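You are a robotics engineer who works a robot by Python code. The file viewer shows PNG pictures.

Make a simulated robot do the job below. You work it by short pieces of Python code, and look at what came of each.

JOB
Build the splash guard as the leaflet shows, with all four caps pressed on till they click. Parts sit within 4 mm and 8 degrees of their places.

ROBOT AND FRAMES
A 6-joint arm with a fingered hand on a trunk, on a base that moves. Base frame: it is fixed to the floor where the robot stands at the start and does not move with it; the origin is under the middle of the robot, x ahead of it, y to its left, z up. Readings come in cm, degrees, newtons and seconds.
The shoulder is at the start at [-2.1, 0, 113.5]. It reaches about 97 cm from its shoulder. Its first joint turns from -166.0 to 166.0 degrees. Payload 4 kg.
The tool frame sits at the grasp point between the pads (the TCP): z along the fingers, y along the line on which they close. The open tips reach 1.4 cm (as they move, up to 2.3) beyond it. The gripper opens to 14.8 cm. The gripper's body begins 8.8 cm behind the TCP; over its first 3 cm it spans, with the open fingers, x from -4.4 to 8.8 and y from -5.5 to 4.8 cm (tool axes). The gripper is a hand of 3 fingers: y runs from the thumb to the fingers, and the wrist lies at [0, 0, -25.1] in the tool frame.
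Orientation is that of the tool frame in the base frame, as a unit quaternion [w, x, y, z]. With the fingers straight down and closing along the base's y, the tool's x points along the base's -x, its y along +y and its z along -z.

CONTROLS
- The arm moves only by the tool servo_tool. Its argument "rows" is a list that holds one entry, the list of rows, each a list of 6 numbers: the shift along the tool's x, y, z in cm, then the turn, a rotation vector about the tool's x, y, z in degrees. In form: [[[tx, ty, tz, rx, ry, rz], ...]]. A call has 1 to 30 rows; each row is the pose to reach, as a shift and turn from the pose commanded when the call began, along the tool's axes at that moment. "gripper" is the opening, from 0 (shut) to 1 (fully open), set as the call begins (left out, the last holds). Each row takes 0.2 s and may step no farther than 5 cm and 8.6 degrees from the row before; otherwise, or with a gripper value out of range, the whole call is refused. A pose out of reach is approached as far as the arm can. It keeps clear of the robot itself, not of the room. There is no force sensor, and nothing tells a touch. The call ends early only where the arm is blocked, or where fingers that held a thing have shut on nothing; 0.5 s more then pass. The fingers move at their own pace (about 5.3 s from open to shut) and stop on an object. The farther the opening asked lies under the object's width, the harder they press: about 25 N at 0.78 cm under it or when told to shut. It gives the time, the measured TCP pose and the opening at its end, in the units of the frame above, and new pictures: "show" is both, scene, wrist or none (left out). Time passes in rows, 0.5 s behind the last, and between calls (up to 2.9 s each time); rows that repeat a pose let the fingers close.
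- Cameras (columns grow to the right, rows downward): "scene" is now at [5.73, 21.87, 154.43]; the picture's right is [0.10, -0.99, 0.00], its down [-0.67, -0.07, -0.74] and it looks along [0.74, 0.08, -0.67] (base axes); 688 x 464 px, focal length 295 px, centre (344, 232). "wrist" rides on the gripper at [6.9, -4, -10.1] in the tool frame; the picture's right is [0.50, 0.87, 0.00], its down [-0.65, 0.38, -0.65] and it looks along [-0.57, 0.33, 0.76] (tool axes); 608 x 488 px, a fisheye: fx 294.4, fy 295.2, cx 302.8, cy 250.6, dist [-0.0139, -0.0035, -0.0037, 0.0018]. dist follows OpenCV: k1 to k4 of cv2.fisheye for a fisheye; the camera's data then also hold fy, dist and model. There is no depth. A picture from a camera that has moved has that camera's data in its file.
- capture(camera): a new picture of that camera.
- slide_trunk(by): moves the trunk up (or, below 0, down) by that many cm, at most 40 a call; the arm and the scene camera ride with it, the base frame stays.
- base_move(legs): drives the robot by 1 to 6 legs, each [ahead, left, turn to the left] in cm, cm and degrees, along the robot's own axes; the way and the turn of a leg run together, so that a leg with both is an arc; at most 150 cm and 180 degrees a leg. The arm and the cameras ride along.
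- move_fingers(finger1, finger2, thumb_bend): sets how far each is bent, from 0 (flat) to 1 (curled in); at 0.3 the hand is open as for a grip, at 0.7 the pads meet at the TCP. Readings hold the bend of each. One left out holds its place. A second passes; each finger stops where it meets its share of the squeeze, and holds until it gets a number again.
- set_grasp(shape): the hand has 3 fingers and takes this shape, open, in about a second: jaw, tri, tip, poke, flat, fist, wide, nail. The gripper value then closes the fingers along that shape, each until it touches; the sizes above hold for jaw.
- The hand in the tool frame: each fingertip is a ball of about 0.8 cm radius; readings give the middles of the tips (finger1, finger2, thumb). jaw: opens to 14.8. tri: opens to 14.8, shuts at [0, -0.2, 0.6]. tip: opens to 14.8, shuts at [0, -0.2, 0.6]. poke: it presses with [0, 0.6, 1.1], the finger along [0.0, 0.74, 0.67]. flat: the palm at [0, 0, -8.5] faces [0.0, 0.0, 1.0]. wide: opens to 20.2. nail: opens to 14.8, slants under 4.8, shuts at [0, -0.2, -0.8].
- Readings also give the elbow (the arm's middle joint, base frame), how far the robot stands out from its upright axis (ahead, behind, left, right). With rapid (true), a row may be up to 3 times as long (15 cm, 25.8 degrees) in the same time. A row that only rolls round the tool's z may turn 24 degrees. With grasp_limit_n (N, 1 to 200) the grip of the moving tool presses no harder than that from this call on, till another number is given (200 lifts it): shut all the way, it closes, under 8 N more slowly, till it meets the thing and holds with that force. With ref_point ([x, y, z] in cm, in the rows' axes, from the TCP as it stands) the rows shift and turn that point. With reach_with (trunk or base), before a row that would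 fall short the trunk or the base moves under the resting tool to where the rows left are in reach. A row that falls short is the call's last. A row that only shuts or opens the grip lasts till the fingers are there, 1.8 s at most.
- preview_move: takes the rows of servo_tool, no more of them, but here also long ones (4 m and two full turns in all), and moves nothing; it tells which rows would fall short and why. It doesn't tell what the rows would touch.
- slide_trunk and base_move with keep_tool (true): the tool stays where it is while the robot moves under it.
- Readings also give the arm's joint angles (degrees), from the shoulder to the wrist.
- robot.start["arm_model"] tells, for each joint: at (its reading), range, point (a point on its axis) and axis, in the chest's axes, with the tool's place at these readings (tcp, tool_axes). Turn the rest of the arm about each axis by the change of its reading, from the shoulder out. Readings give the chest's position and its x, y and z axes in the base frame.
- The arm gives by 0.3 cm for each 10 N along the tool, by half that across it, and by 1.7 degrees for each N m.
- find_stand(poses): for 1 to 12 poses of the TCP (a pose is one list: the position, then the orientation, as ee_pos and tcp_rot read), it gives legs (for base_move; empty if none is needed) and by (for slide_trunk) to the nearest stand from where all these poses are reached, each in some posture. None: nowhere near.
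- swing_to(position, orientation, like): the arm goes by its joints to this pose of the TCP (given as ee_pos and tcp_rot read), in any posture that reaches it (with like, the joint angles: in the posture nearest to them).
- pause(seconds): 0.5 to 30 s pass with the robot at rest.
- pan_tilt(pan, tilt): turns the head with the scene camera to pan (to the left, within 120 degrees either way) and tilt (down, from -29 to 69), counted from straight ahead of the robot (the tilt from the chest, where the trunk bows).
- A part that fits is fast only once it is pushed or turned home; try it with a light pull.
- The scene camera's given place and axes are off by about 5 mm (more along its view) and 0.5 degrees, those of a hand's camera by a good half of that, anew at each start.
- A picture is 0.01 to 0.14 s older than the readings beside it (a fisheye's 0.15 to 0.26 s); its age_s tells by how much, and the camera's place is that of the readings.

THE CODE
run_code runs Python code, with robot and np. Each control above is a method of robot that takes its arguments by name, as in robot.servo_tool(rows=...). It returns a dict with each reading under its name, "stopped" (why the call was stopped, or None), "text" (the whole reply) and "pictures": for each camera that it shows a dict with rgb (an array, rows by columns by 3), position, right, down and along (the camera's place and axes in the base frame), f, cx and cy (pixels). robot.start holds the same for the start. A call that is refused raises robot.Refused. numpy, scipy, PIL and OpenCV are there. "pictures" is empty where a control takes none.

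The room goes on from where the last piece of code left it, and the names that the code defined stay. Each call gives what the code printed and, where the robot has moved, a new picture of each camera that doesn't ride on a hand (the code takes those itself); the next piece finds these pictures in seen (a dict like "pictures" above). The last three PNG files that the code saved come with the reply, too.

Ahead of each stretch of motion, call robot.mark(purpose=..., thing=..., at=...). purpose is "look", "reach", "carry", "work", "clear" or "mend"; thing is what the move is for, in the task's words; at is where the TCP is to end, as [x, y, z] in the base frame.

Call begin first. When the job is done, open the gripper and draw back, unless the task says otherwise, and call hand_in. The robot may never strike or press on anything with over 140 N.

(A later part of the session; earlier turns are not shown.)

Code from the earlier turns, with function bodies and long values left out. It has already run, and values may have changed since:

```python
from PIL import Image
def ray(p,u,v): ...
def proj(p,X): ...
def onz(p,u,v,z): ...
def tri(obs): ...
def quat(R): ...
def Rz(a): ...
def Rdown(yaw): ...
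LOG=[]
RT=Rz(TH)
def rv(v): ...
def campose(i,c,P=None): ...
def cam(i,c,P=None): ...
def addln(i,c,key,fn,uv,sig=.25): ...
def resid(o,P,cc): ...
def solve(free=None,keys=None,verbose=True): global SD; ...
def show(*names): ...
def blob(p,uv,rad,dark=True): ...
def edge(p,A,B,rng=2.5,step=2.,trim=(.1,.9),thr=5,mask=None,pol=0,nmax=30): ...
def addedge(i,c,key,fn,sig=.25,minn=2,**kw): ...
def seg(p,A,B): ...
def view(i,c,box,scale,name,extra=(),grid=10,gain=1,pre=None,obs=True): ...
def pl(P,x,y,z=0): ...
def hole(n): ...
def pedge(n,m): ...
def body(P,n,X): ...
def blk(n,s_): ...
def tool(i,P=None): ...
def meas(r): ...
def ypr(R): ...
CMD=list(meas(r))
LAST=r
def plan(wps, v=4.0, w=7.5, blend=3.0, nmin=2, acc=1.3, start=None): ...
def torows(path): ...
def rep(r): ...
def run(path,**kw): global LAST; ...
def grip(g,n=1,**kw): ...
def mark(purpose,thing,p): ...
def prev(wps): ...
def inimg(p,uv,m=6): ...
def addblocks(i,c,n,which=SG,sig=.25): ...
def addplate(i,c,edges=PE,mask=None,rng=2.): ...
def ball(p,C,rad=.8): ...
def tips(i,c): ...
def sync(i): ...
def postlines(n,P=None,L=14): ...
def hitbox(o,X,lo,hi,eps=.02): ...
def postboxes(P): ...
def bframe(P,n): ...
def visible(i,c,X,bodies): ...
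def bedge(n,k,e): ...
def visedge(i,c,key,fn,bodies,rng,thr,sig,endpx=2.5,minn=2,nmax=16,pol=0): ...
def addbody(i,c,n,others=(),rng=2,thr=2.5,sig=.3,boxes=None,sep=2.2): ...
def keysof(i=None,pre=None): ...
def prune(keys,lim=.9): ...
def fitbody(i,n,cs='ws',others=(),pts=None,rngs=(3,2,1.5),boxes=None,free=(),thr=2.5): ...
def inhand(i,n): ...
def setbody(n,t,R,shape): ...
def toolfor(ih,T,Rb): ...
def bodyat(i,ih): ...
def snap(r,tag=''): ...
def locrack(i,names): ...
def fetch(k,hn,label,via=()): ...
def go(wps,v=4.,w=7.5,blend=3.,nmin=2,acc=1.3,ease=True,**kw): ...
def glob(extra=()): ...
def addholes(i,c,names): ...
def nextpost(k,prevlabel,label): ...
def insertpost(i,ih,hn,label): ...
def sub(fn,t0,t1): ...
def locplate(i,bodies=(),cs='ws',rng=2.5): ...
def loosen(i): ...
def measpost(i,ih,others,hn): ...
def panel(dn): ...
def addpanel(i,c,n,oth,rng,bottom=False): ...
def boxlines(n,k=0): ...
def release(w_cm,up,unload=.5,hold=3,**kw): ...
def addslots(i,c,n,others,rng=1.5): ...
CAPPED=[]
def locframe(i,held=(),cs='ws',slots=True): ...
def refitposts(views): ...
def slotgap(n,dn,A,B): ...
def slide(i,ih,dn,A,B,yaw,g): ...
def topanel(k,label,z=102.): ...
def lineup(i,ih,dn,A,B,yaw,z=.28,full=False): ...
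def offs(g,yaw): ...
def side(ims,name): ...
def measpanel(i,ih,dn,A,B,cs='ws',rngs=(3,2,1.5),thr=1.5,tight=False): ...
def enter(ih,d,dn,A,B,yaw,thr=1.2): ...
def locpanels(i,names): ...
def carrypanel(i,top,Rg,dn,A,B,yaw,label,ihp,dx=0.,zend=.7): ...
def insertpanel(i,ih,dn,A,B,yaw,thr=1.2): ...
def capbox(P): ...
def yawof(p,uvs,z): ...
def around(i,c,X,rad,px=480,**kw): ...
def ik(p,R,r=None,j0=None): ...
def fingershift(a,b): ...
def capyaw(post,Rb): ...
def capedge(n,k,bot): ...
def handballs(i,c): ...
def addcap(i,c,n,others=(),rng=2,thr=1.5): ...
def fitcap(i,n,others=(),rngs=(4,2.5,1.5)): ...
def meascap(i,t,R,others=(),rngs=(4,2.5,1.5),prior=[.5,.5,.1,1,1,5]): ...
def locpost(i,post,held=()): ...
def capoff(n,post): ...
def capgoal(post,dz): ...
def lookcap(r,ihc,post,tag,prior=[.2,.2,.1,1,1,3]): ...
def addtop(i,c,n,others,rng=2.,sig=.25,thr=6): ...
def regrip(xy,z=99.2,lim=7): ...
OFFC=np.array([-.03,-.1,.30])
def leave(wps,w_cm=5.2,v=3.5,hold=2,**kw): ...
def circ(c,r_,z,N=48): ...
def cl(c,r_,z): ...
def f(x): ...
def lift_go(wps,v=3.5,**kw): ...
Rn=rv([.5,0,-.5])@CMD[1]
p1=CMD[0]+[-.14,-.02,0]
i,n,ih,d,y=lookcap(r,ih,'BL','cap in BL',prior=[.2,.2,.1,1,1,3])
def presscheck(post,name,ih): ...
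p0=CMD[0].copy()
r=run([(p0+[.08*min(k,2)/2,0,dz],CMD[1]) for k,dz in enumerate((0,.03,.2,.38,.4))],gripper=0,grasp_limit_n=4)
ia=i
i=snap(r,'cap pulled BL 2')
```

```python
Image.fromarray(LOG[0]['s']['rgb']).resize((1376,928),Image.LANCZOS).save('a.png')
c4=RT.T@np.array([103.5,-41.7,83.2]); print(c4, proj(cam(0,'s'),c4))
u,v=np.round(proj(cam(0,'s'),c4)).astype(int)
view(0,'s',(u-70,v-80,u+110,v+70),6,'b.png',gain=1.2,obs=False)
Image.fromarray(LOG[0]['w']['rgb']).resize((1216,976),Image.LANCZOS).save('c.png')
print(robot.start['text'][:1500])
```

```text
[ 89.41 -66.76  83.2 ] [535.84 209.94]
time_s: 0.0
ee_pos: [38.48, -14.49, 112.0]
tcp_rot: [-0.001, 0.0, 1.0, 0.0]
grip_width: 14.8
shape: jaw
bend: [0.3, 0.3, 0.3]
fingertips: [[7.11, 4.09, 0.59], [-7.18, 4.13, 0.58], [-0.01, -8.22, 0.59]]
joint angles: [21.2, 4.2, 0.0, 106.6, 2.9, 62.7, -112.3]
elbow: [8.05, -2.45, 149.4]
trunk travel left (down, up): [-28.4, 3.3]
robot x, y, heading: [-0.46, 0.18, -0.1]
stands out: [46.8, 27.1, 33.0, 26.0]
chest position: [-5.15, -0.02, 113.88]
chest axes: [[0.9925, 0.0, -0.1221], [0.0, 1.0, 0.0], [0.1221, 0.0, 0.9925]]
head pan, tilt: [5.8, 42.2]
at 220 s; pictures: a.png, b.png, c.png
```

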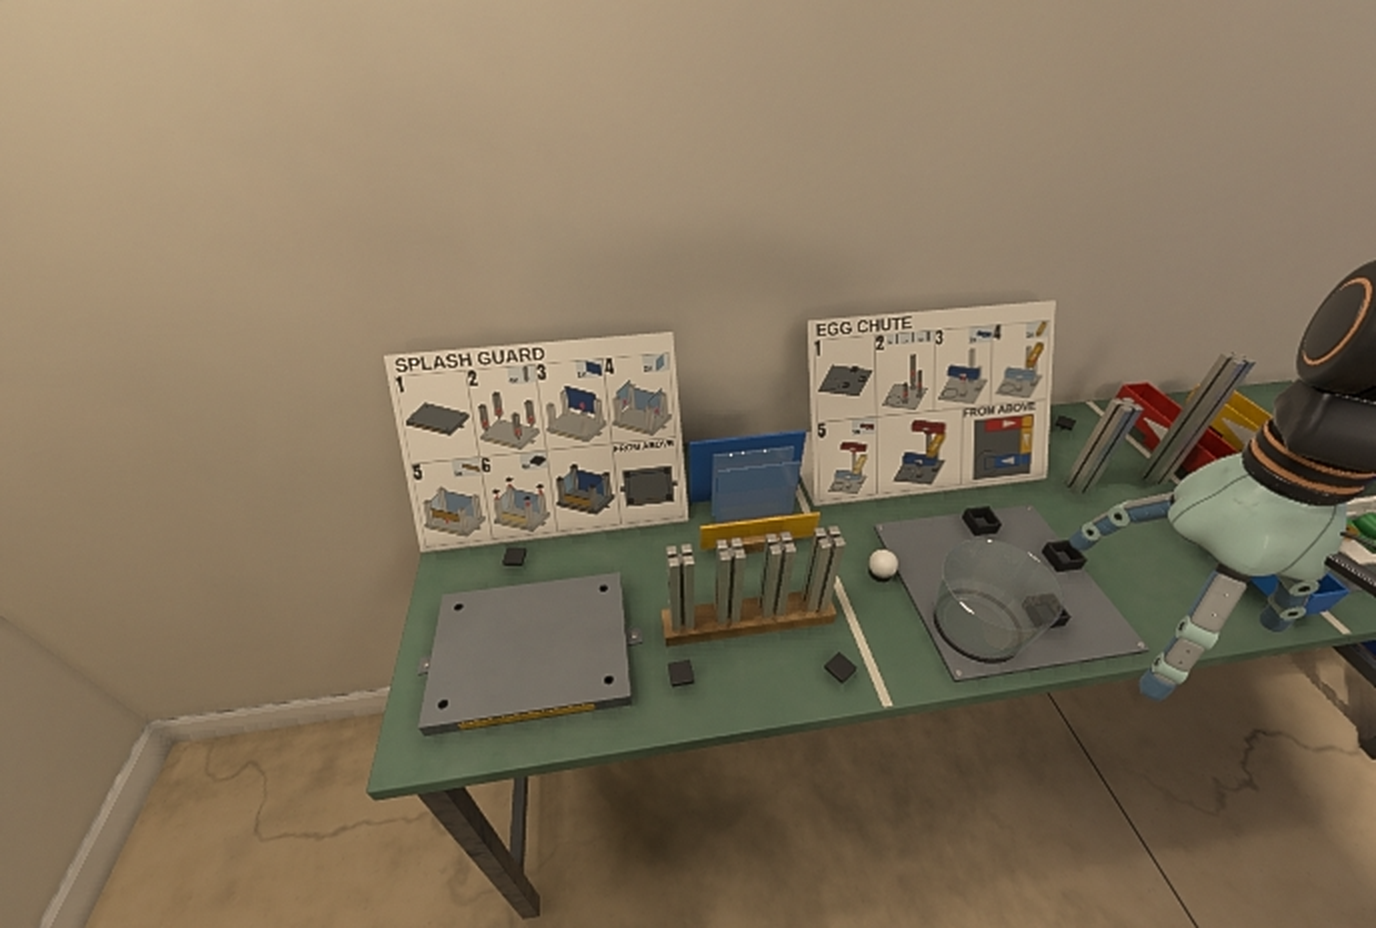

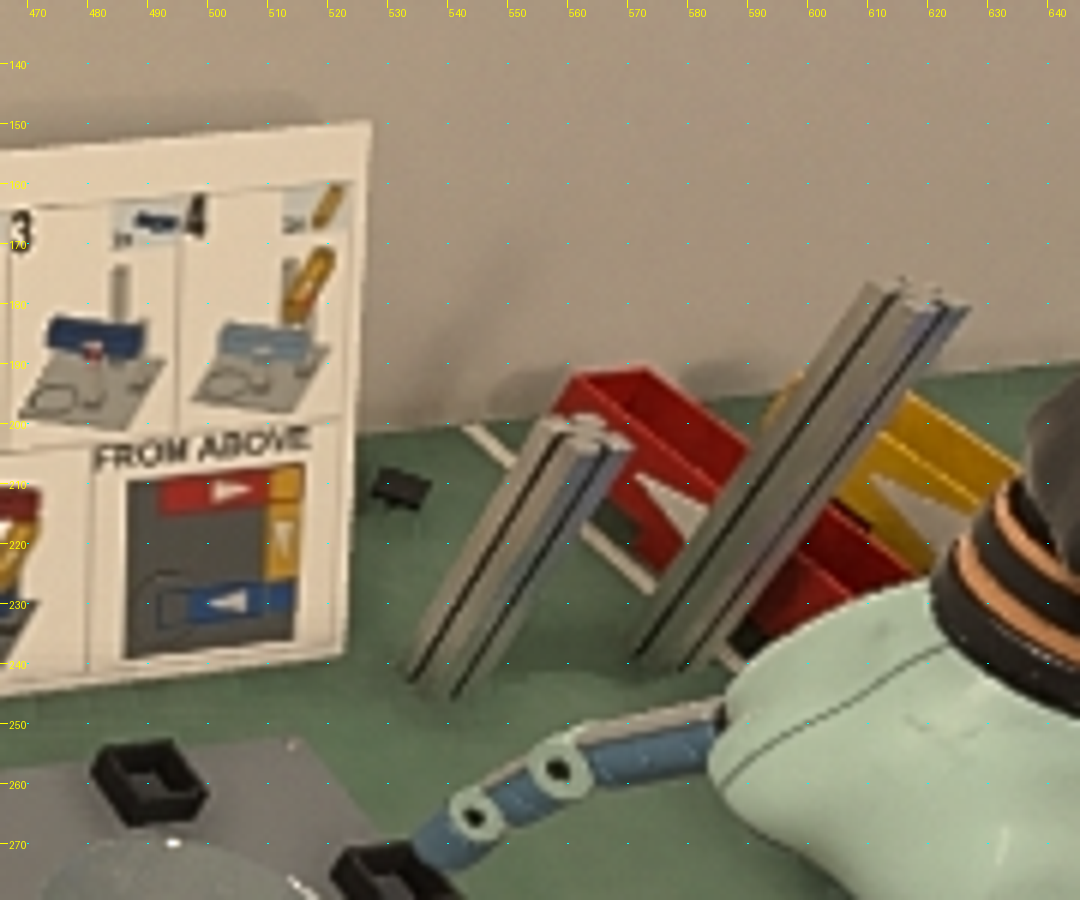

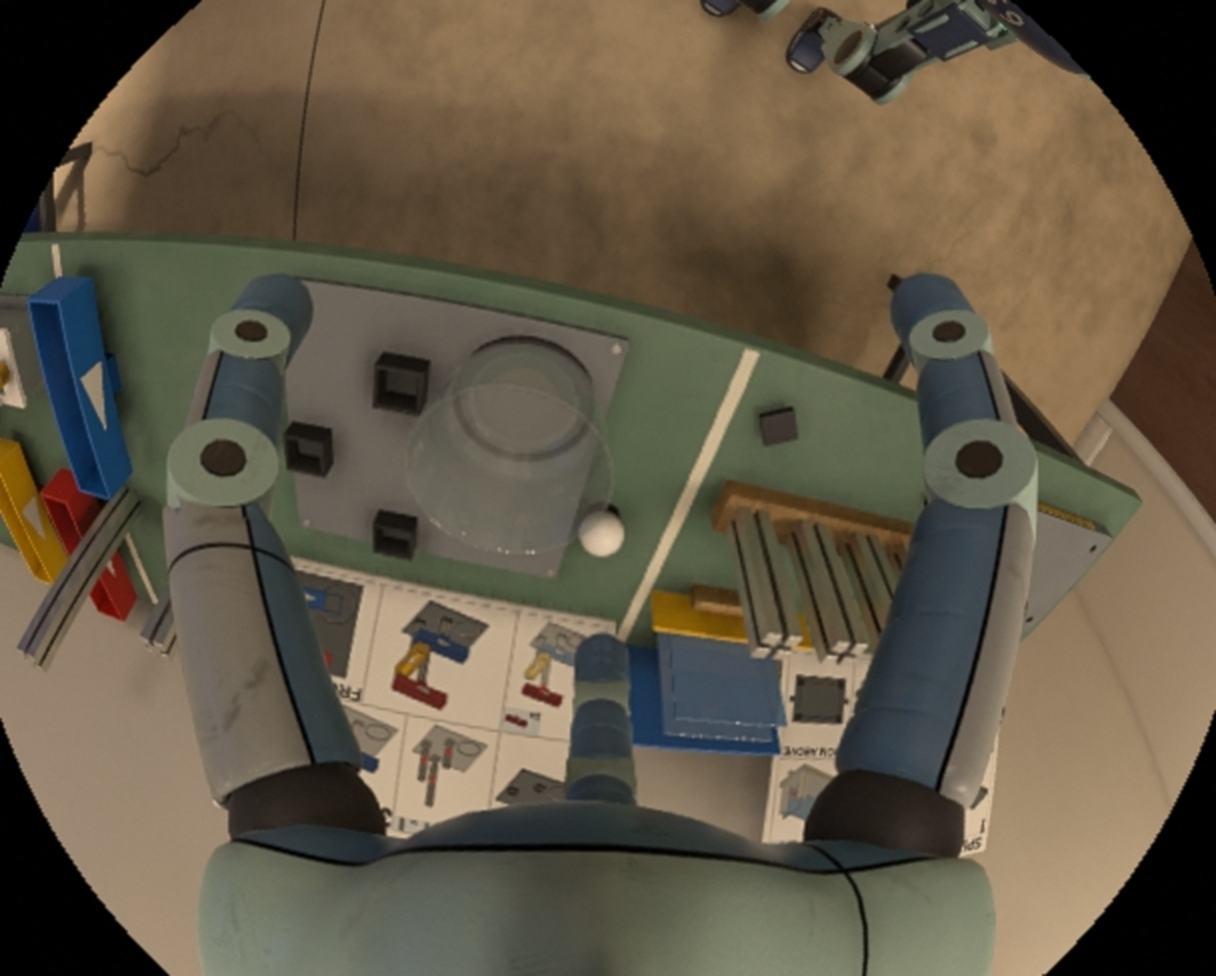

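```python
s0=cam(0,'s'); w0=cam(0,'w')
c4=onz(s0,532.3,210.2,83.2); print('cap',c4)
print('cap corners',[onz(s0,*q,83.2) for q in [(528.5,207.3),(537.3,209),(535.5,213),(527,211.3)]])
print('leaflet BR',onz(s0,522.5,238.3,82.05),'TR',onz(s0,527,149.8,108))
print('back edge',onz(s0,530,201.5,82.05),onz(s0,620,193,82.05))
print('short foot',onz(s0,539,243,82.05),'tall foot',onz(s0,577,238,82.05))
for z in (96,98,100): print('short top',onz(s0,562,202,z))
for z in (106,108,110): print('tall top',onz(s0,618,179,z),onz(w0,17.5,327,z))
poses=[[*map(float,RT@(c4+[0,0,dz])),*map(float,quat(RT@Rdown(-20)))] for dz in (.3,10,22)]
print(poses)
print(robot.find_stand(poses=poses)['text'])
print(robot.start['arm_model'])
view(77,'w',(0,60,140,380),3.5,'a.png',gain=1.4,obs=False)
```

```text
cap [ 89.47 -65.31  83.2 ]
cap corners [array([ 91.38, -64.98,  83.2 ]), array([ 89.87, -67.68,  83.2 ]), array([ 87.7 , -65.45,  83.2 ]), array([ 89.15, -62.89,  83.2 ])]
leaflet BR [ 76.59 -53.5   82.05] TR [ 91.86 -53.55 108.  ]
back edge [ 96.14 -69.28  82.05] [  95.92 -110.14   82.05]
short foot [ 73.55 -57.72  82.05] tall foot [ 73.84 -72.46  82.05]
short top [ 77.77 -62.08  96.  ]
short top [ 75.46 -59.25  98.  ]
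short top [ 73.15 -56.42 100.  ]
tall top [ 74.1  -72.18 106.  ] [ 72.79 -70.34 106.  ]
tall top [ 71.46 -68.33 108.  ] [ 67.03 -64.94 108.  ]
tall top [ 68.82 -64.48 110.  ] [ 61.28 -59.53 110.  ]
[[103.18668059096981, -40.29022431506435, 83.49999999999999, 0.0, 0.04536298812925375, 0.9989705697907146, 0.0], [103.18668059096981, -40.29022431506435, 93.19999999999999, 0.0, 0.04536298812925375, 0.9989705697907146, 0.0], [103.18668059096981, -40.29022431506435, 105.19999999999999, 0.0, 0.04536298812925375, 0.9989705697907146, 0.0]]
legs: [[22.5, -67.5, 0.0]]
by: -20.0
{'at': [21.16, 4.17, 0.0, 106.59, 2.85, 62.7, -112.33], 'range': [[-164.0, 164.0], [-84.0, 118.0], [0.0, 0.0], [2.0, 147.0], [-164.0, 164.0], [-115.0, 115.0], [-172.0, 172.0]], 'point': [[3.0, 0.0, -16.75], [3.0, 0.0, 0.0], [3.76, -0.3, 11.2], [9.08, -2.35, 37.06], [19.98, -6.57, 36.7], [40.47, -14.5, 28.37], [41.33, -14.5, 21.42]], 'axis': [[0.0, 0.0, -1.0], [0.361, 0.9326, 0.0], [0.0, 0.0, 0.0], [0.361, 0.9326, 0.0], [0.872, -0.3375, -0.3545], [0.377, 0.9251, 0.0466], [0.1226, 0.0, -0.9925]], 'slides': [False, False, False, False, False, False, False], 'tcp': [43.55, -14.5, 3.49], 'tool_axes': [[-0.9925, -0.0001, -0.1226], [-0.0001, 1.0, 0.0], [0.1226, 0.0, -0.9925]]}
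at 220 s; pictures: scene, a.png
```

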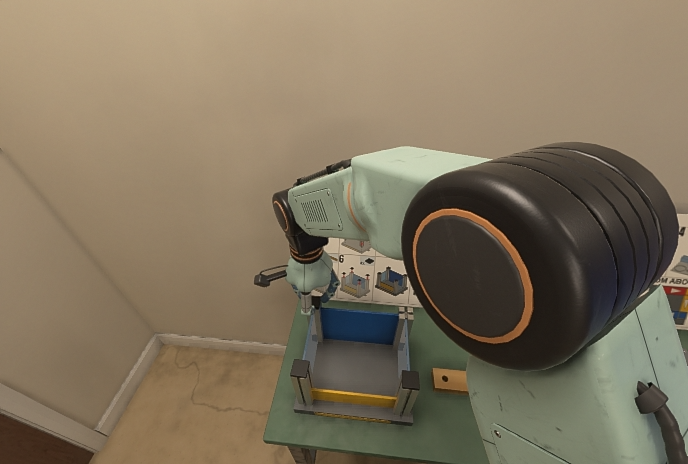

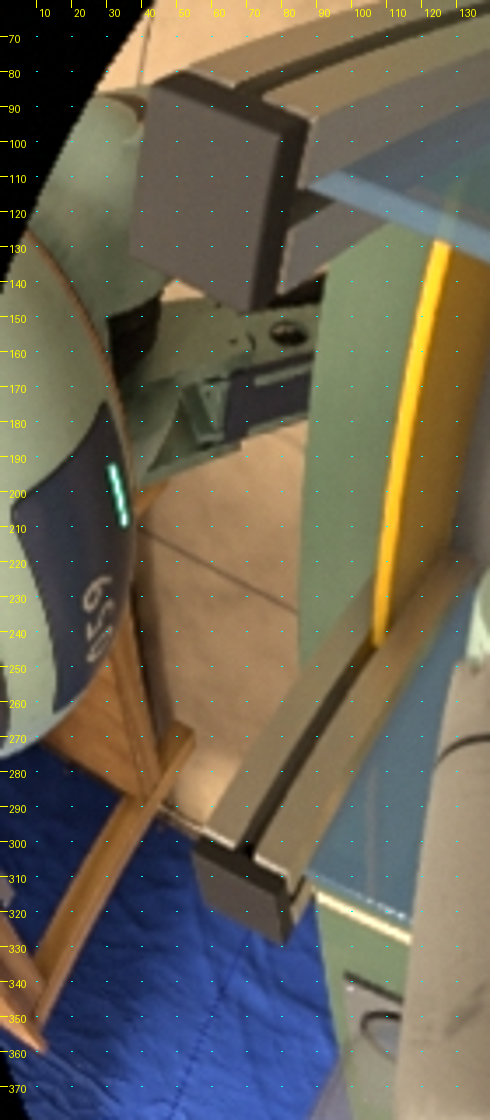

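```python
rb=RT.T@np.array([*LAST['robot x, y, heading'][:2],0]); print('robot',rb,LAST['robot x, y, heading'],LAST['stands out'])
for da in (0,2,4,6,8):
    p=np.array([89.5-da,rb[1]-7,83.5]); print(da,ik(p,Rdown(-60)))
    prev([(CMD[0]+[0,0,4],CMD[1]),(p+[0,0,22],Rdown(-60)),(p+[0,0,10],Rdown(-60)),(p,Rdown(-60))])
w=cam(77,'w')
for q in [(33,201),(37,210),(30,170),(30,250)]:
    o,d=ray(w,*q); print(q,o+d*(rb[1]-o[1])/d[1])
o,d=ray(w,33,201); LED=o+d*(rb[1]-o[1])/d[1]
for k in range(1,len(LOG)):
    try:
        uv=proj(cam(k,'w'),LED)
        if np.hypot(uv[0]-303,uv[1]-250)<305 and 0<uv[1]<488: print(k,LOG[k]['tag'],np.round(uv),np.round(campose(k,'w')[0],1))
    except Exception as e: pass
```

```text
robot [20.52 11.84  0.  ] [16.81, 16.69, 14.9] [48.1, 27.1, 42.2, 26.0]
0 (array([  5.4,  73.5,  -0. ,  28. ,   0.7,  71.4, -35.7]), np.float64(0.0))
would fall short: row 2, 3 (row 2: the arm is stretched; short by 1.9 cm and 1.0 degrees; another posture of the arm reaches the last pose; with reach_with the robot looks for a place from which the rows are in reach)
fingertips at the last pose, as now bent (base frame): [[84.6, 29.8, 82.7], [87.5, 26.9, 82.7], [83.9, 26.2, 82.8]]
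2 (array([  5.5,  66.3,  -0. ,  43.4,   0.8,  63.3, -35.9]), np.float64(0.0))
every row is in reach
fingertips at the last pose, as now bent (base frame): [[82.6, 29.3, 82.7], [85.6, 26.3, 82.7], [82.0, 25.7, 82.8]]
4 (array([  5.7,  61.6,   0. ,  53.5,   0.8,  57.9, -36.2]), np.float64(0.0))
every row is in reach
fingertips at the last pose, as now bent (base frame): [[80.7, 28.8, 82.7], [83.7, 25.8, 82.7], [80.1, 25.2, 82.8]]
6 (array([  5.8,  57.8,  -0. ,  61.6,   0.9,  53.5, -36.5]), np.float64(0.0))
every row is in reach
fingertips at the last pose, as now bent (base frame): [[78.8, 28.3, 82.7], [81.7, 25.3, 82.7], [78.1, 24.7, 82.8]]
8 (array([  6. ,  54.6,   0. ,  68.7,   1. ,  49.7, -36.8]), np.float64(0.0))
every row is in reach
fingertips at the last pose, as now bent (base frame): [[76.8, 27.8, 82.7], [79.8, 24.8, 82.7], [76.2, 24.2, 82.8]]
(33, 201) [25.26 11.84 77.78]
(37, 210) [27.64 11.84 79.15]
(30, 170) [17.84 11.84 71.07]
(30, 250) [32.36 11.84 87.07]
2 over post3 [90. 39.] [ 52.5  21.1 113.5]
3 over post3 again [90. 39.] [ 52.5  21.1 113.6]
6 post1 over BL [ 23. 215.] [ 58.4  51.7 107.9]
7 post1 pin in [ 18. 223.] [ 58.7  51.5 106.2]
8 post1 pressed [ 14. 228.] [ 58.6  51.4 105.4]
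9 post1 pulled [ 16. 227.] [ 58.6  51.5 105.5]
10 post1 pulled2 [ 16. 225.] [ 58.6  51.5 105.7]
11 post1 pressed2 [ 14. 228.] [ 58.5  51.5 105.4]
13 post2 over FL [ 80. 242.] [ 44.3  51.4 108.2]
14 post2 over FL again [ 80. 243.] [ 44.3  51.4 108.2]
15 post2 over FL settled [ 79. 244.] [ 44.3  51.4 108.1]
16 post 2 pin in [ 74. 252.] [ 44.5  51.6 105.6]
17 post 2 pressed [ 71. 256.] [ 44.5  51.5 104.8]
21 post4 over FR [ 82. 133.] [ 44.2  31.3 108.2]
22 post 4 pin in [ 70. 138.] [ 44.4  31.1 106.5]
23 post4 lifted [ 67. 143.] [ 43.   31.1 106.9]
24 post4 pin in [ 63. 147.] [ 42.9  31.  106. ]
25 post4 pressed [ 56. 153.] [ 43.1  31.3 104.1]
29 blue over posts [ 70. 128.] [ 59.3  41.4 121.7]
30 blue at slots [ 69. 129.] [ 59.2  41.3 121.2]
31 blue entering [ 66. 130.] [ 59.2  41.4 120.5]
32 blue down [ 19. 162.] [ 59.2  41.4 106.8]
44 yellow over front [101. 172.] [ 45.4  41.6 113.5]
45 at slots [ 99. 175.] [ 45.4  41.1 112.9]
46 entering [ 97. 178.] [ 45.3  41.1 112.3]
47 down [ 46. 232.] [45.3 41.2 98.8]
77 cap at BL [ 33. 201.] [ 58.6  51.6 110.5]
78 cap in BL [ 31. 207.] [ 58.6  51.5 109.8]
79 cap pressed BL [ 30. 210.] [ 58.4  51.5 109.2]
80 unloaded BL [ 32. 209.] [ 58.5  51.6 109.5]
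81 cap pulled BL [ 34. 206.] [ 58.6  51.5 110.2]
82 cap pulled BL 2 [ 34. 205.] [ 58.8  51.5 110.5]
at 220 s; pictures: scene
```

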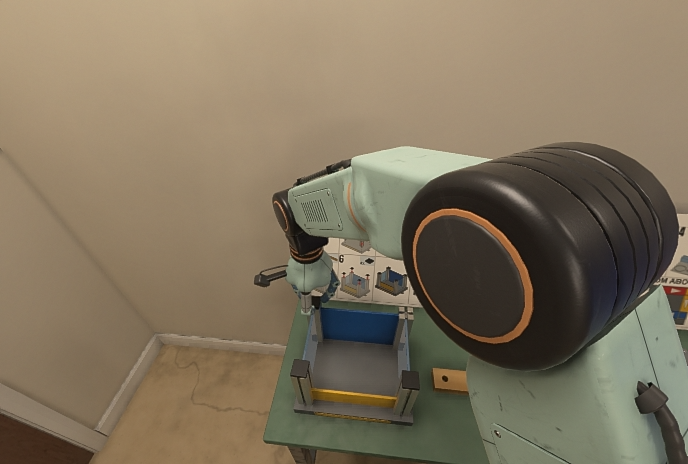

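```python
side([view(k,'w',(0,0,260,420),2.2,None,gain=1.3,obs=False,grid=20) for k in (2,21,13)],'a.png')
side([view(k,'w',(0,0,260,420),2.2,None,gain=1.3,obs=False,grid=20) for k in (29,44,47)],'b.png')
```

```text
at 220 s; pictures: a.png, b.png
```

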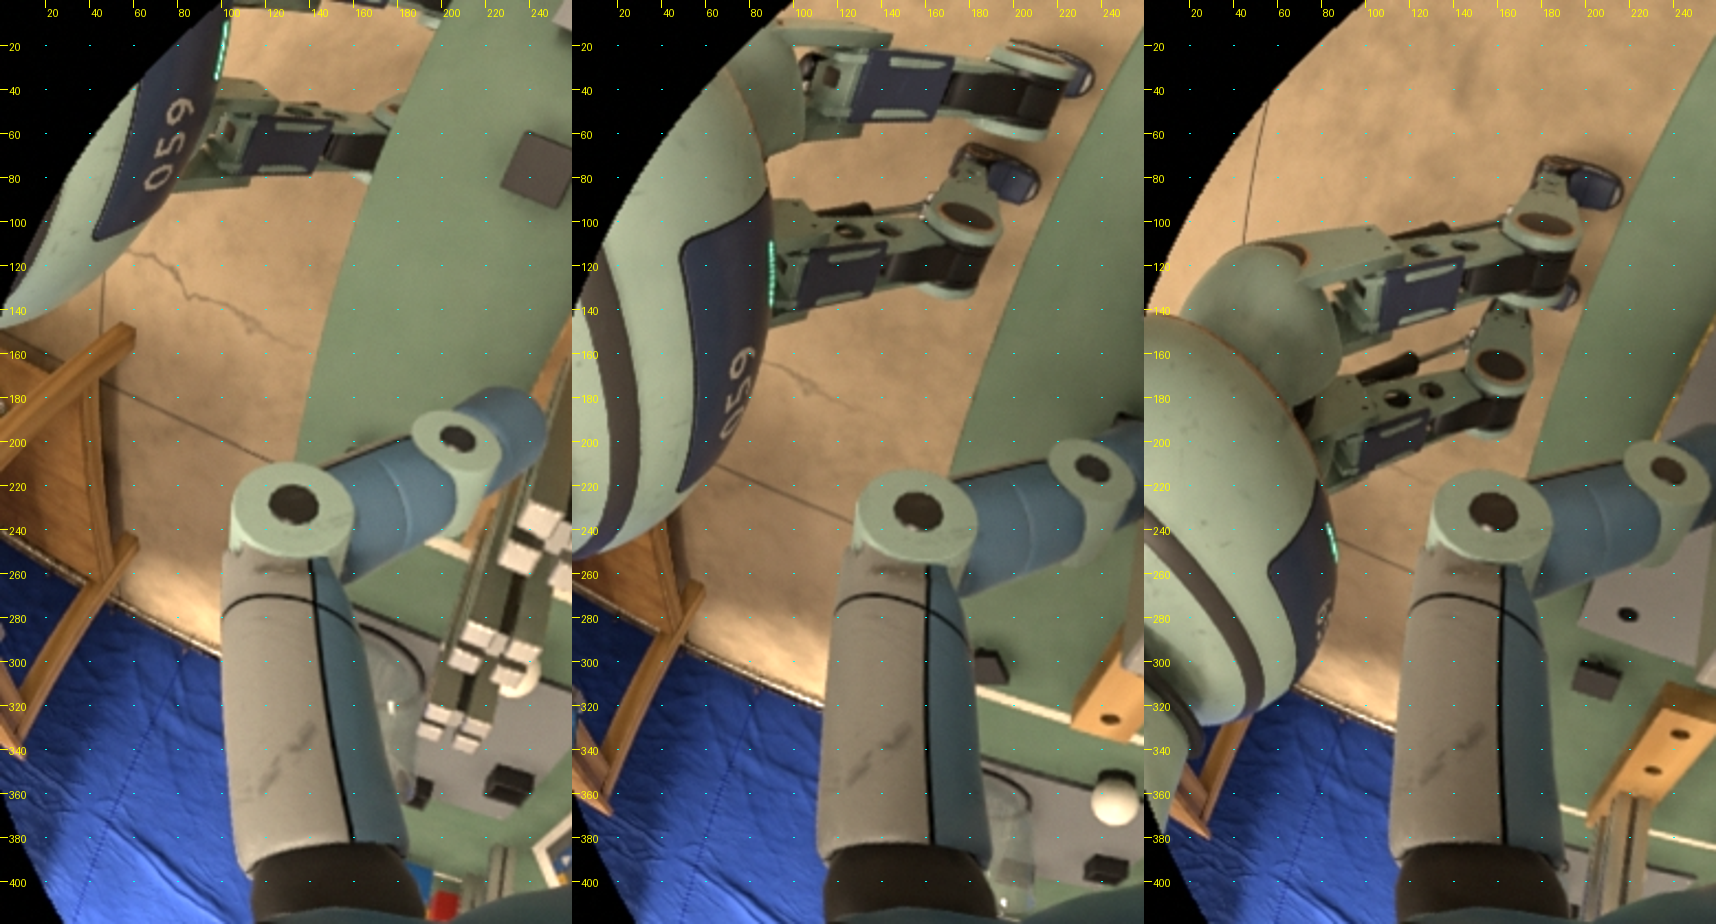

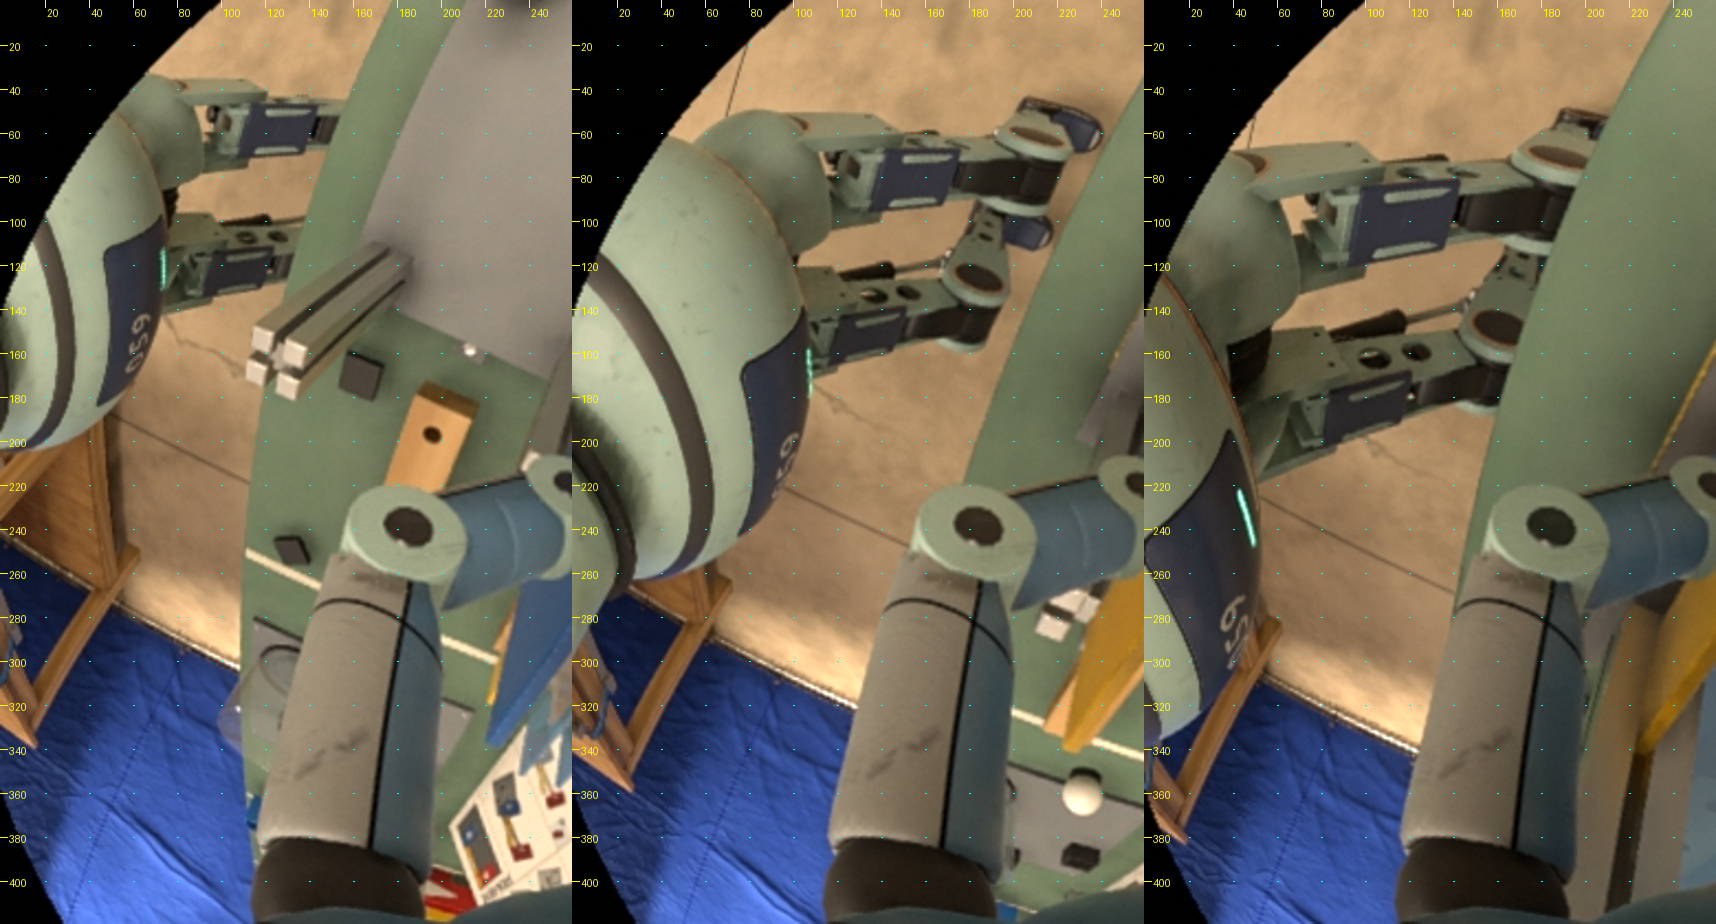

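```python
W=lambda k:cam(k,'w')
print('LED',tri([(W(21),90,123),(W(13),85,246),(W(29),73.5,121),(W(44),107,168),(W(47),46,235),(W(77),33,201)]))
print('knee R',tri([(W(21),179,98),(W(13),161,165),(W(44),184.5,126),(W(47),161,149)]))
print('bench leg1',onz(W(2),59,150,0),'leg2',onz(W(2),60,245,0),onz(W(21),57,267,0))
print('tarp edge',onz(W(2),90,295,0),onz(W(21),110,325,0))
print('table leg right',onz(s0,686,375,0),onz(w0,42,74,0), 'left',onz(s0,267,457,0))
print('table edge',onz(s0,440,356,82.05),onz(s0,600,330,82.05),onz(w0,100,118,82.05),onz(w0,30,117.5,82.05))
print('tall top',tri([(s0,618,179),(w0,17.5,327)]),'short top',tri([(s0,562,202),(w0,79,320)]))
```

```text
LED (array([27.91, 15.17, 80.48]), [array([ 0. , -0.2]), array([-0.1, -0.6]), array([-0.4, -0. ]), array([0.6, 0.9]), array([0.6, 0.5]), array([-0.4, -0.4])])
knee R (array([27.23,  6.27, 38.32]), [array([-0.3, -0.4]), array([-0.1,  0.2]), array([-0.4,  0. ]), array([0.9, 0.1])])
bench leg1 [-41.23 -68.88   0.  ] leg2 [ -41.54 -142.93    0.  ] [ -42.45 -144.65    0.  ]
tarp edge [ -16.26 -186.13    0.  ] [   2.35 -194.59    0.  ]
table leg right [  46.92 -159.28    0.  ] [  47.67 -159.94    0.  ] left [44.18 47.86  0.  ]
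table edge [40.8  -8.64 82.05] [ 41.17 -52.93  82.05] [ 40.99 -55.49  82.05] [ 41.27 -74.53  82.05]
tall top (array([ 74.2 , -71.97, 105.74]), [array([-1.5,  0.6]), array([-1.3,  0.4])]) short top (array([ 74.5 , -57.93,  98.56]), [array([-0.8,  0.7]), array([-1.1,  0.8])])
at 220 s; pictures: none, as the robot has not moved
```

```python
CAPPED.append('BL'); setbody('capBL',capgoal('BL',0.15),Rz(0.2),capbox)
p0=CMD[0].copy()
r=go([([p0[0]-.03,p0[1],99.3],None)],v=.3,nmin=3,ease=True,gripper=0,grasp_limit_n=5)
i=snap(r,'BL set back')
mark('clear','third cap',[58,8,107])
r=leave([([p0[0],p0[1],104.],CMD[1]),([58,8,107],Rdown(-55))],w_cm=5.0,v=4.)
i=snap(r,'three caps on')
mark('reach','fourth cap',[63,-60,107])
r=robot.base_move(legs=[[4.5,-68,0]]); LAST=r; CMD[0],CMD[1]=meas(r); rep(r); print(r['text'])
i=snap(r,'at far stand')
view(i-1,'s',(270,285,440,435),6,'a.png',gain=1.2)
Image.fromarray(LOG[i]['w']['rgb']).resize((1216,976)).save('b.png')
u,v=np.round(proj(cam(i,'s'),c4)).astype(int)
view(i,'s',(u-60,v-50,u+70,v+60),8,'c.png',gain=1.2,obs=False)
```

```text
t 220.7 stop None | tcp [62.71 44.55 99.56] rot [  0.59   0.17 -89.53] | cmd-meas [-0.09 -0.1  -0.26] | w 2.96 bend [0.62, 0.62, 0.63] tips [[2.16, 1.12, 0.55], [-2.07, 1.01, 0.44], [0.01, -1.86, 0.53]] | j [-37.4, 30.0, 0.0, 90.4, -4.7, 53.9, 39.3]
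snap 83 BL set back
t 225.0 stop None | tcp [ 57.88   8.15 107.  ] rot [ -0.03   0.16 -55.15] | cmd-meas [ 0.12 -0.15  0.  ] | w 5.19 bend [0.57, 0.56, 0.56] tips [[2.86, 1.59, 0.53], [-2.87, 1.71, 0.44], [0.08, -3.27, 0.58]] | j [5.5, 2.6, 0.0, 117.4, 0.8, 53.0, -41.0]
snap 84 three caps on
t 231.3 stop None | tcp [ 62.14 -60.83 107.02] rot [  0.    0.  -55.4] | cmd-meas [0. 0. 0.] | w 5.19 bend [0.57, 0.56, 0.56] tips [[2.86, 1.59, 0.53], [-2.87, 1.71, 0.44], [0.08, -3.27, 0.58]] | j [5.4, 2.7, 0.0, 117.3, 0.7, 53.1, -40.8]
time_s: 231.3
ee_pos: [75.62, -42.94, 107.02]
tcp_rot: [0.0, 0.347, 0.938, 0.0]
grip_width: 5.19
shape: jaw
bend: [0.57, 0.56, 0.56]
fingertips: [[2.86, 1.59, 0.53], [-2.87, 1.71, 0.44], [0.08, -3.27, 0.58]]
joint angles: [5.4, 2.7, 0.0, 117.3, 0.7, 53.1, -40.8]
elbow: [46.23, -47.53, 149.75]
trunk travel left (down, up): [-28.4, 3.3]
robot x, y, heading: [38.32, -48.97, 14.5]
stands out: [44.5, 27.1, 33.0, 26.0]
chest position: [33.39, -50.22, 113.9]
chest axes: [[0.9613, 0.2469, -0.1222], [-0.2487, 0.9686, 0.0004], [0.1185, 0.03, 0.9925]]
head pan, tilt: [5.8, 42.2]
snap 85 at far stand
at 231 s; pictures: scene, a.png, b.png, c.png
```

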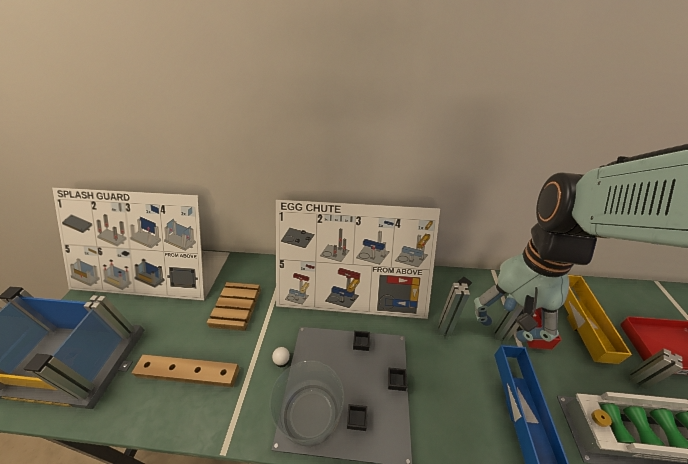

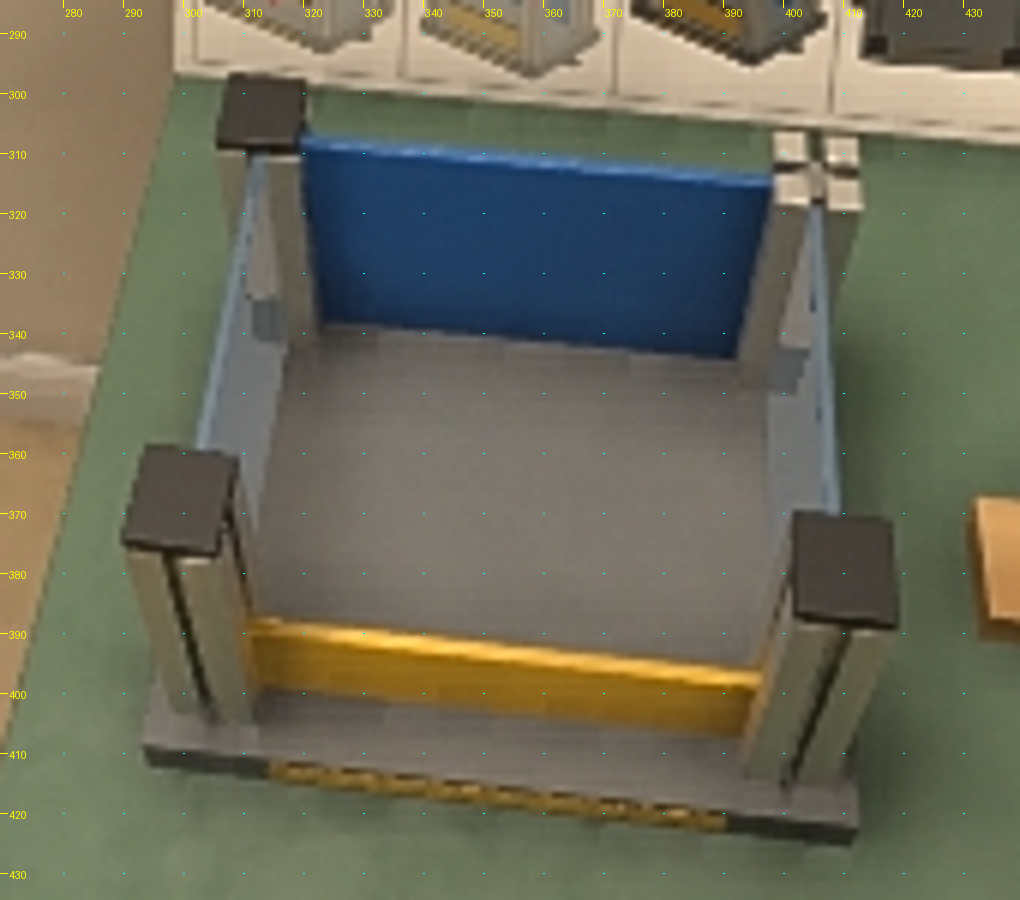

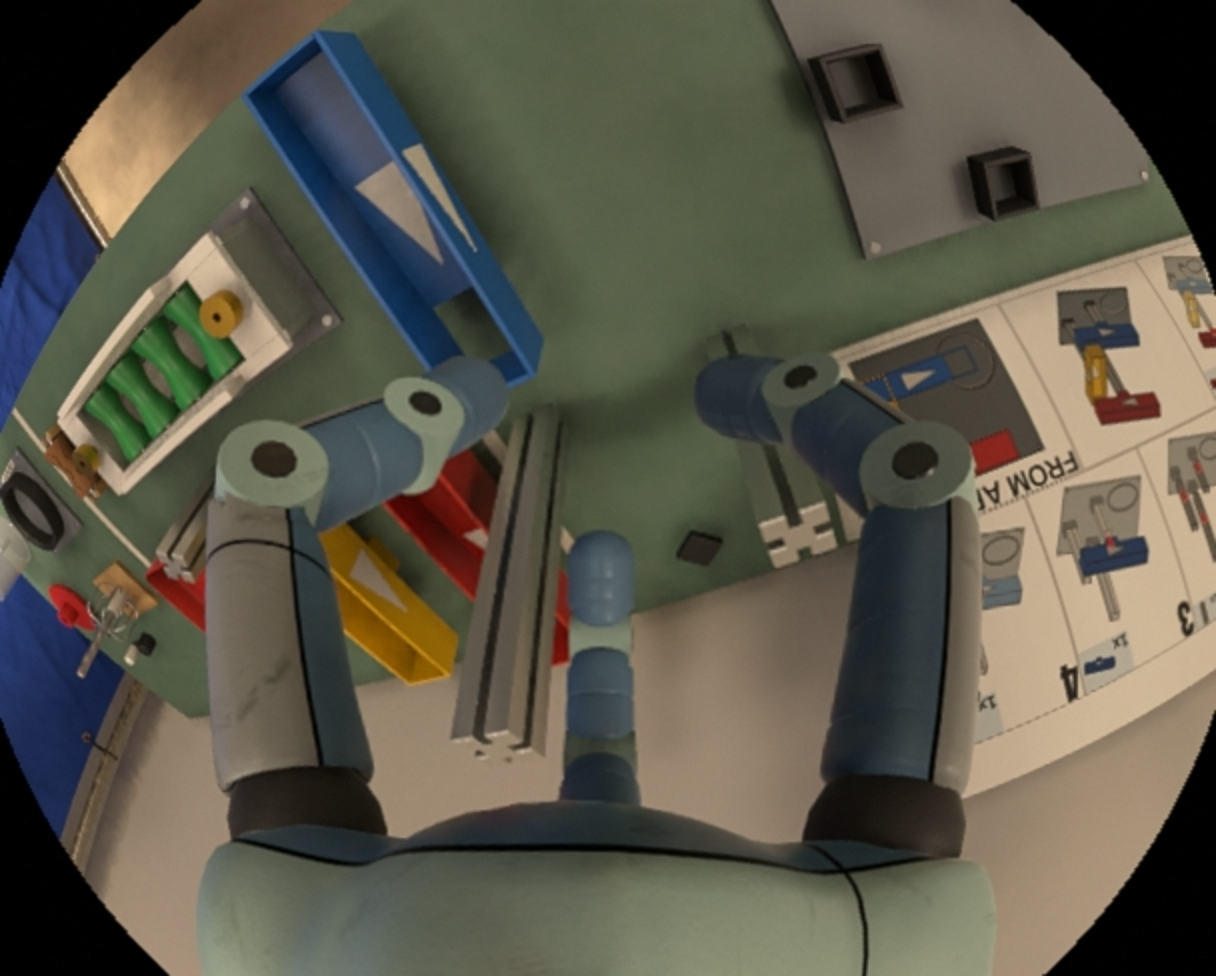

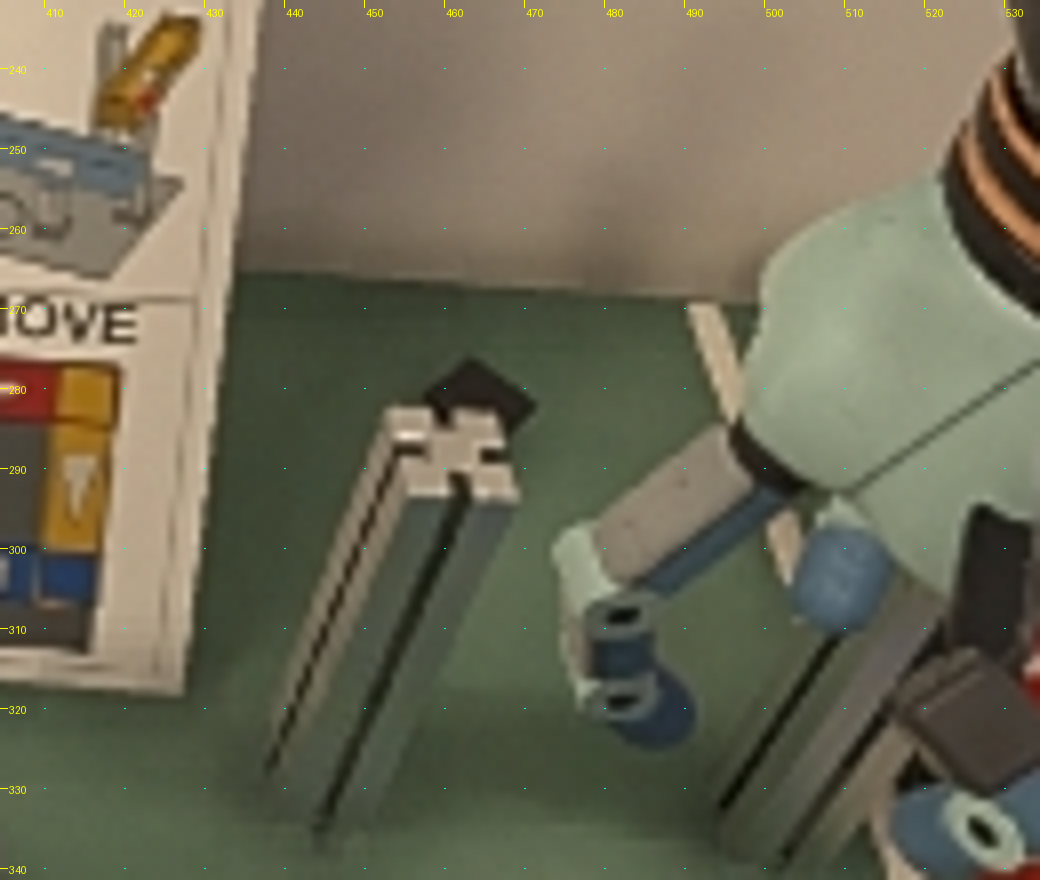

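```python
s=cam(85,'s'); w=cam(85,'w')
view(85,'w',(325,250,375,300),16,'a.png',gain=1.8,obs=False)
print('cap',onz(w,350,274.5,83.2),[onz(s,*q,83.2) for q in [(463,276),(471.8,282),(457.5,280.5)]])
n,ih=meascap(85,onz(w,350,275,83.2),Rz(-35),rngs=(4,3,2,1.5),prior=[.5,.5,.05,.05,.05,15])
view(85,'w',(325,250,375,300),16,'b.png',gain=1.8)
print('short top',tri([(s,460.5,288),(w,398.5,267.5)]))
print('tall top',tri([(s0,618,179),(w,250,373),(w0,17.5,327)]),[onz(w,*q,105.8) for q in [(226,370),(251,366),(273,377)]])
print('leaflet TR',tri([(s,439.5,208),(w,483,398)]),'BR',onz(s,427.5,318.5,82.05))
print('back edge',onz(s,440,265.5,82.05),onz(s,490,268.5,82.05),onz(w,330,303,82.05))
view(84,'s',(140,310,300,380),7,'c.png',gain=1.3,obs=False)
print('baseboard',onz(cam(84,'s'),270,355,0),onz(cam(84,'s'),200,348,0))
```

```text
cap [ 89.69 -65.35  83.2 ] [array([ 91.69, -65.25,  83.2 ]), array([ 89.61, -67.42,  83.2 ]), array([ 89.75, -63.28,  83.2 ])]
pruned 0 edges 6
rms px 0.171 median 0.159 n 21
c85v [ 89.83 -65.46  83.2   -0.    -0.   -45.39] +- [0.05 0.02 0.05 0.05 0.05 1.06]
cap in hand [-19.39  20.23  23.71] [ 0.23 -0.1   9.97]
short top (array([ 74.26, -57.28,  99.32]), [array([ 0.3, -0.4]), array([ 0.2, -1.3])])
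tall top (array([ 74.33, -71.97, 105.9 ]), [array([-1.5, -0.1]), array([-1.3, -4.3]), array([-1.4,  1.4])]) [array([ 74.07, -74.38, 105.8 ]), array([ 74.08, -71.57, 105.8 ]), array([ 76.81, -70.92, 105.8 ])]
leaflet TR (array([ 89.68, -52.06, 109.31]), [array([-1.8,  1.4]), array([-2.5,  4.2])]) BR [ 76.54 -53.29  82.05]
back edge [ 96.34 -59.25  82.05] [ 96.67 -74.82  82.05] [ 96.59 -71.62  82.05]
baseboard [93.93 80.8   0.  ] [ 93.61 119.64   0.  ]
at 231 s; pictures: a.png, b.png, c.png
```

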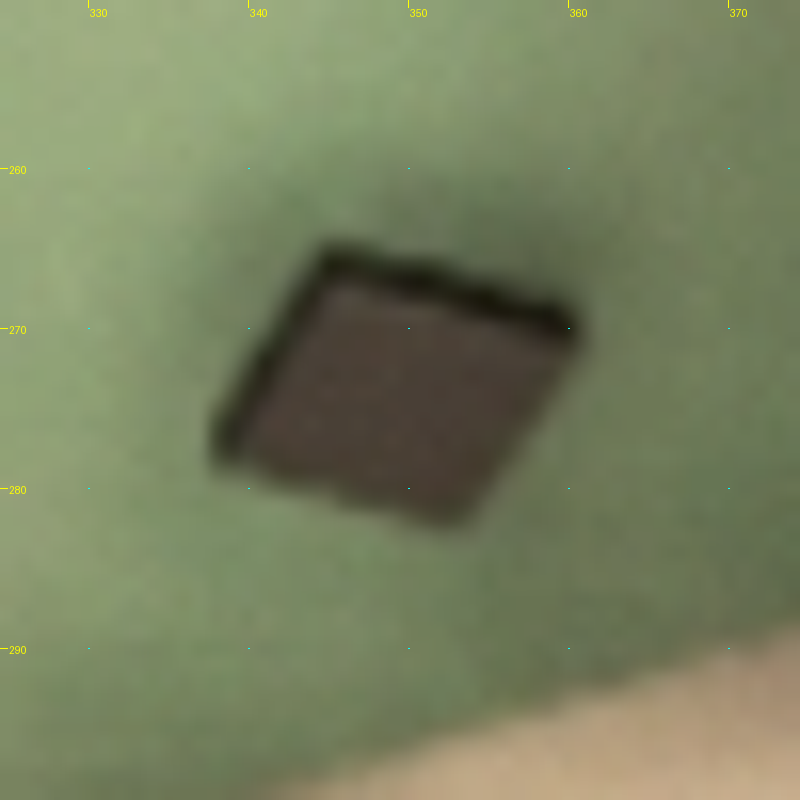

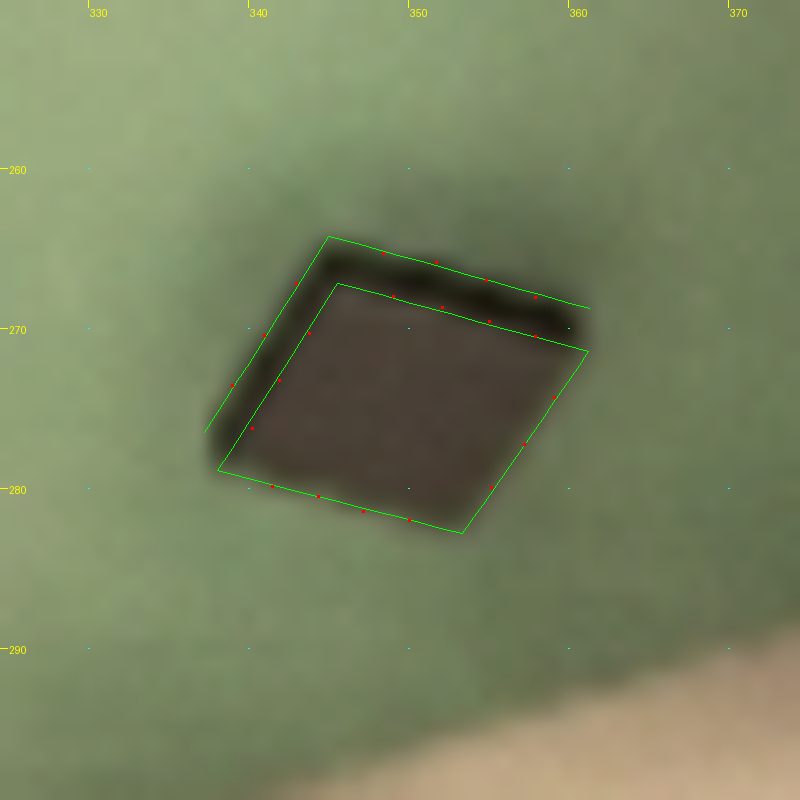

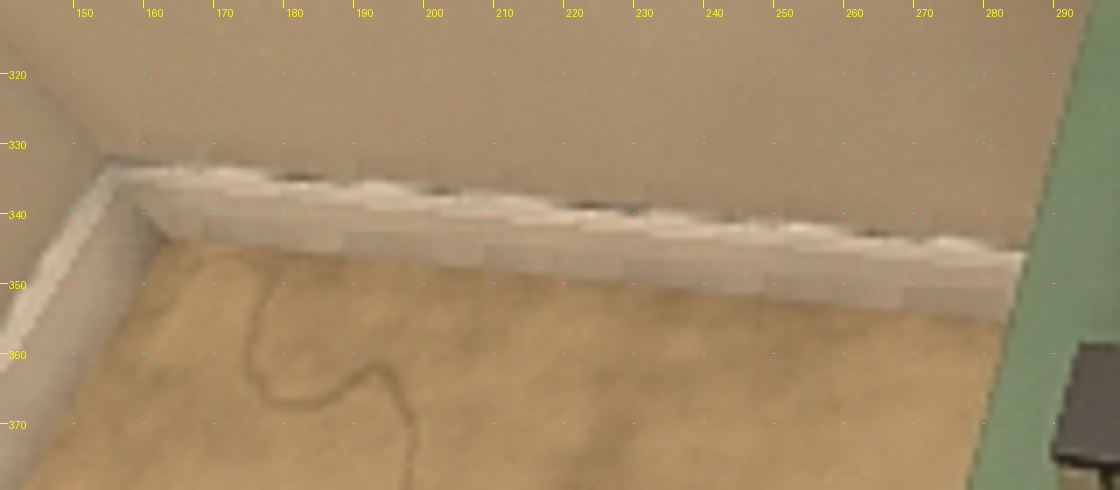

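```python
c4=np.array([89.75,-65.4,83.2]); Rc4=Rdown(44.6); g4=c4-Rc4@OFFC
wps=[([77,-62.3,107.5],Rdown(5)),([87,-65.2,102],Rc4),(g4+[-.3,0,9],Rc4),(g4+[-.2,0,2.7],Rc4)]
prev(wps+[(g4,Rc4)]); print(ik(g4,Rc4))
SP=[]
for ang in (30,150,270):
    u=np.array([np.cos(np.radians(ang)),np.sin(np.radians(ang)),0])
    for rr,z,rad in [(3.4,.6,.85),(4.85,-1,1.1),(5.4,-2.6,1.1),(5.8,-4.2,1.25),(5,-6.5,1.25),(4,-8.8,1.5)]: SP.append([*(u*rr+[0,0,z]),rad])
SP+=[[0,0,-11,4.9],[0,0,-16,4.5],[0,0,-21,4.5],[0,0,-25,5],[6.9,-4,-10.5,2.6],[7.5,-4.3,-13,2.6],[5,-3,-15,2.6]]; SP=np.array(SP)
BOX={'tall':([73,-75,82],[77.5,-70,106.3]),'short':([72,-60,82],[76.3,-55,99.6]),'wall':([96.4,-200,0],[120,100,200]),'leaf':([76,-53.6,82],[96,-12,109]),'red':([68,-90,82],[95,-77,88.5])}
def clear(path):
    for k,(lo,hi) in BOX.items():
        print(k,round(min(np.min(np.linalg.norm(np.maximum(0,np.maximum(np.array(lo)-(p+SP[:,:3]@R.T),(p+SP[:,:3]@R.T)-np.array(hi))),axis=1)-SP[:,3]) for p,R in path),1),end=' ')
    print()
clear(plan(wps+[(g4,Rc4)],v=1,w=7.5/3))
print('red',[onz(w,*q,z) for q,z in [((283,330),86),((235,226),83),((285,285),82.5)]],'tape',onz(s,492,269.5,82.05))
```

```text
every row is in reach
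fingertips at the last pose, as now bent (base frame): [[100.5, -42.0, 82.8], [103.4, -36.9, 82.8], [106.2, -42.0, 82.7]]
(array([   6.6,   62. ,    0. ,   52.7,    0.9,   58.4, -142. ]), np.float64(0.0))
tall 2.2 short 5.2 wall 1.4 leaf 4.1 red 4.2 
red [array([ 95.84, -81.16,  86.  ]), array([ 73.18, -77.31,  83.  ]), array([ 88.  , -76.74,  82.5 ])] tape [ 96.3  -75.34  82.05]
at 231 s; pictures: scene
```

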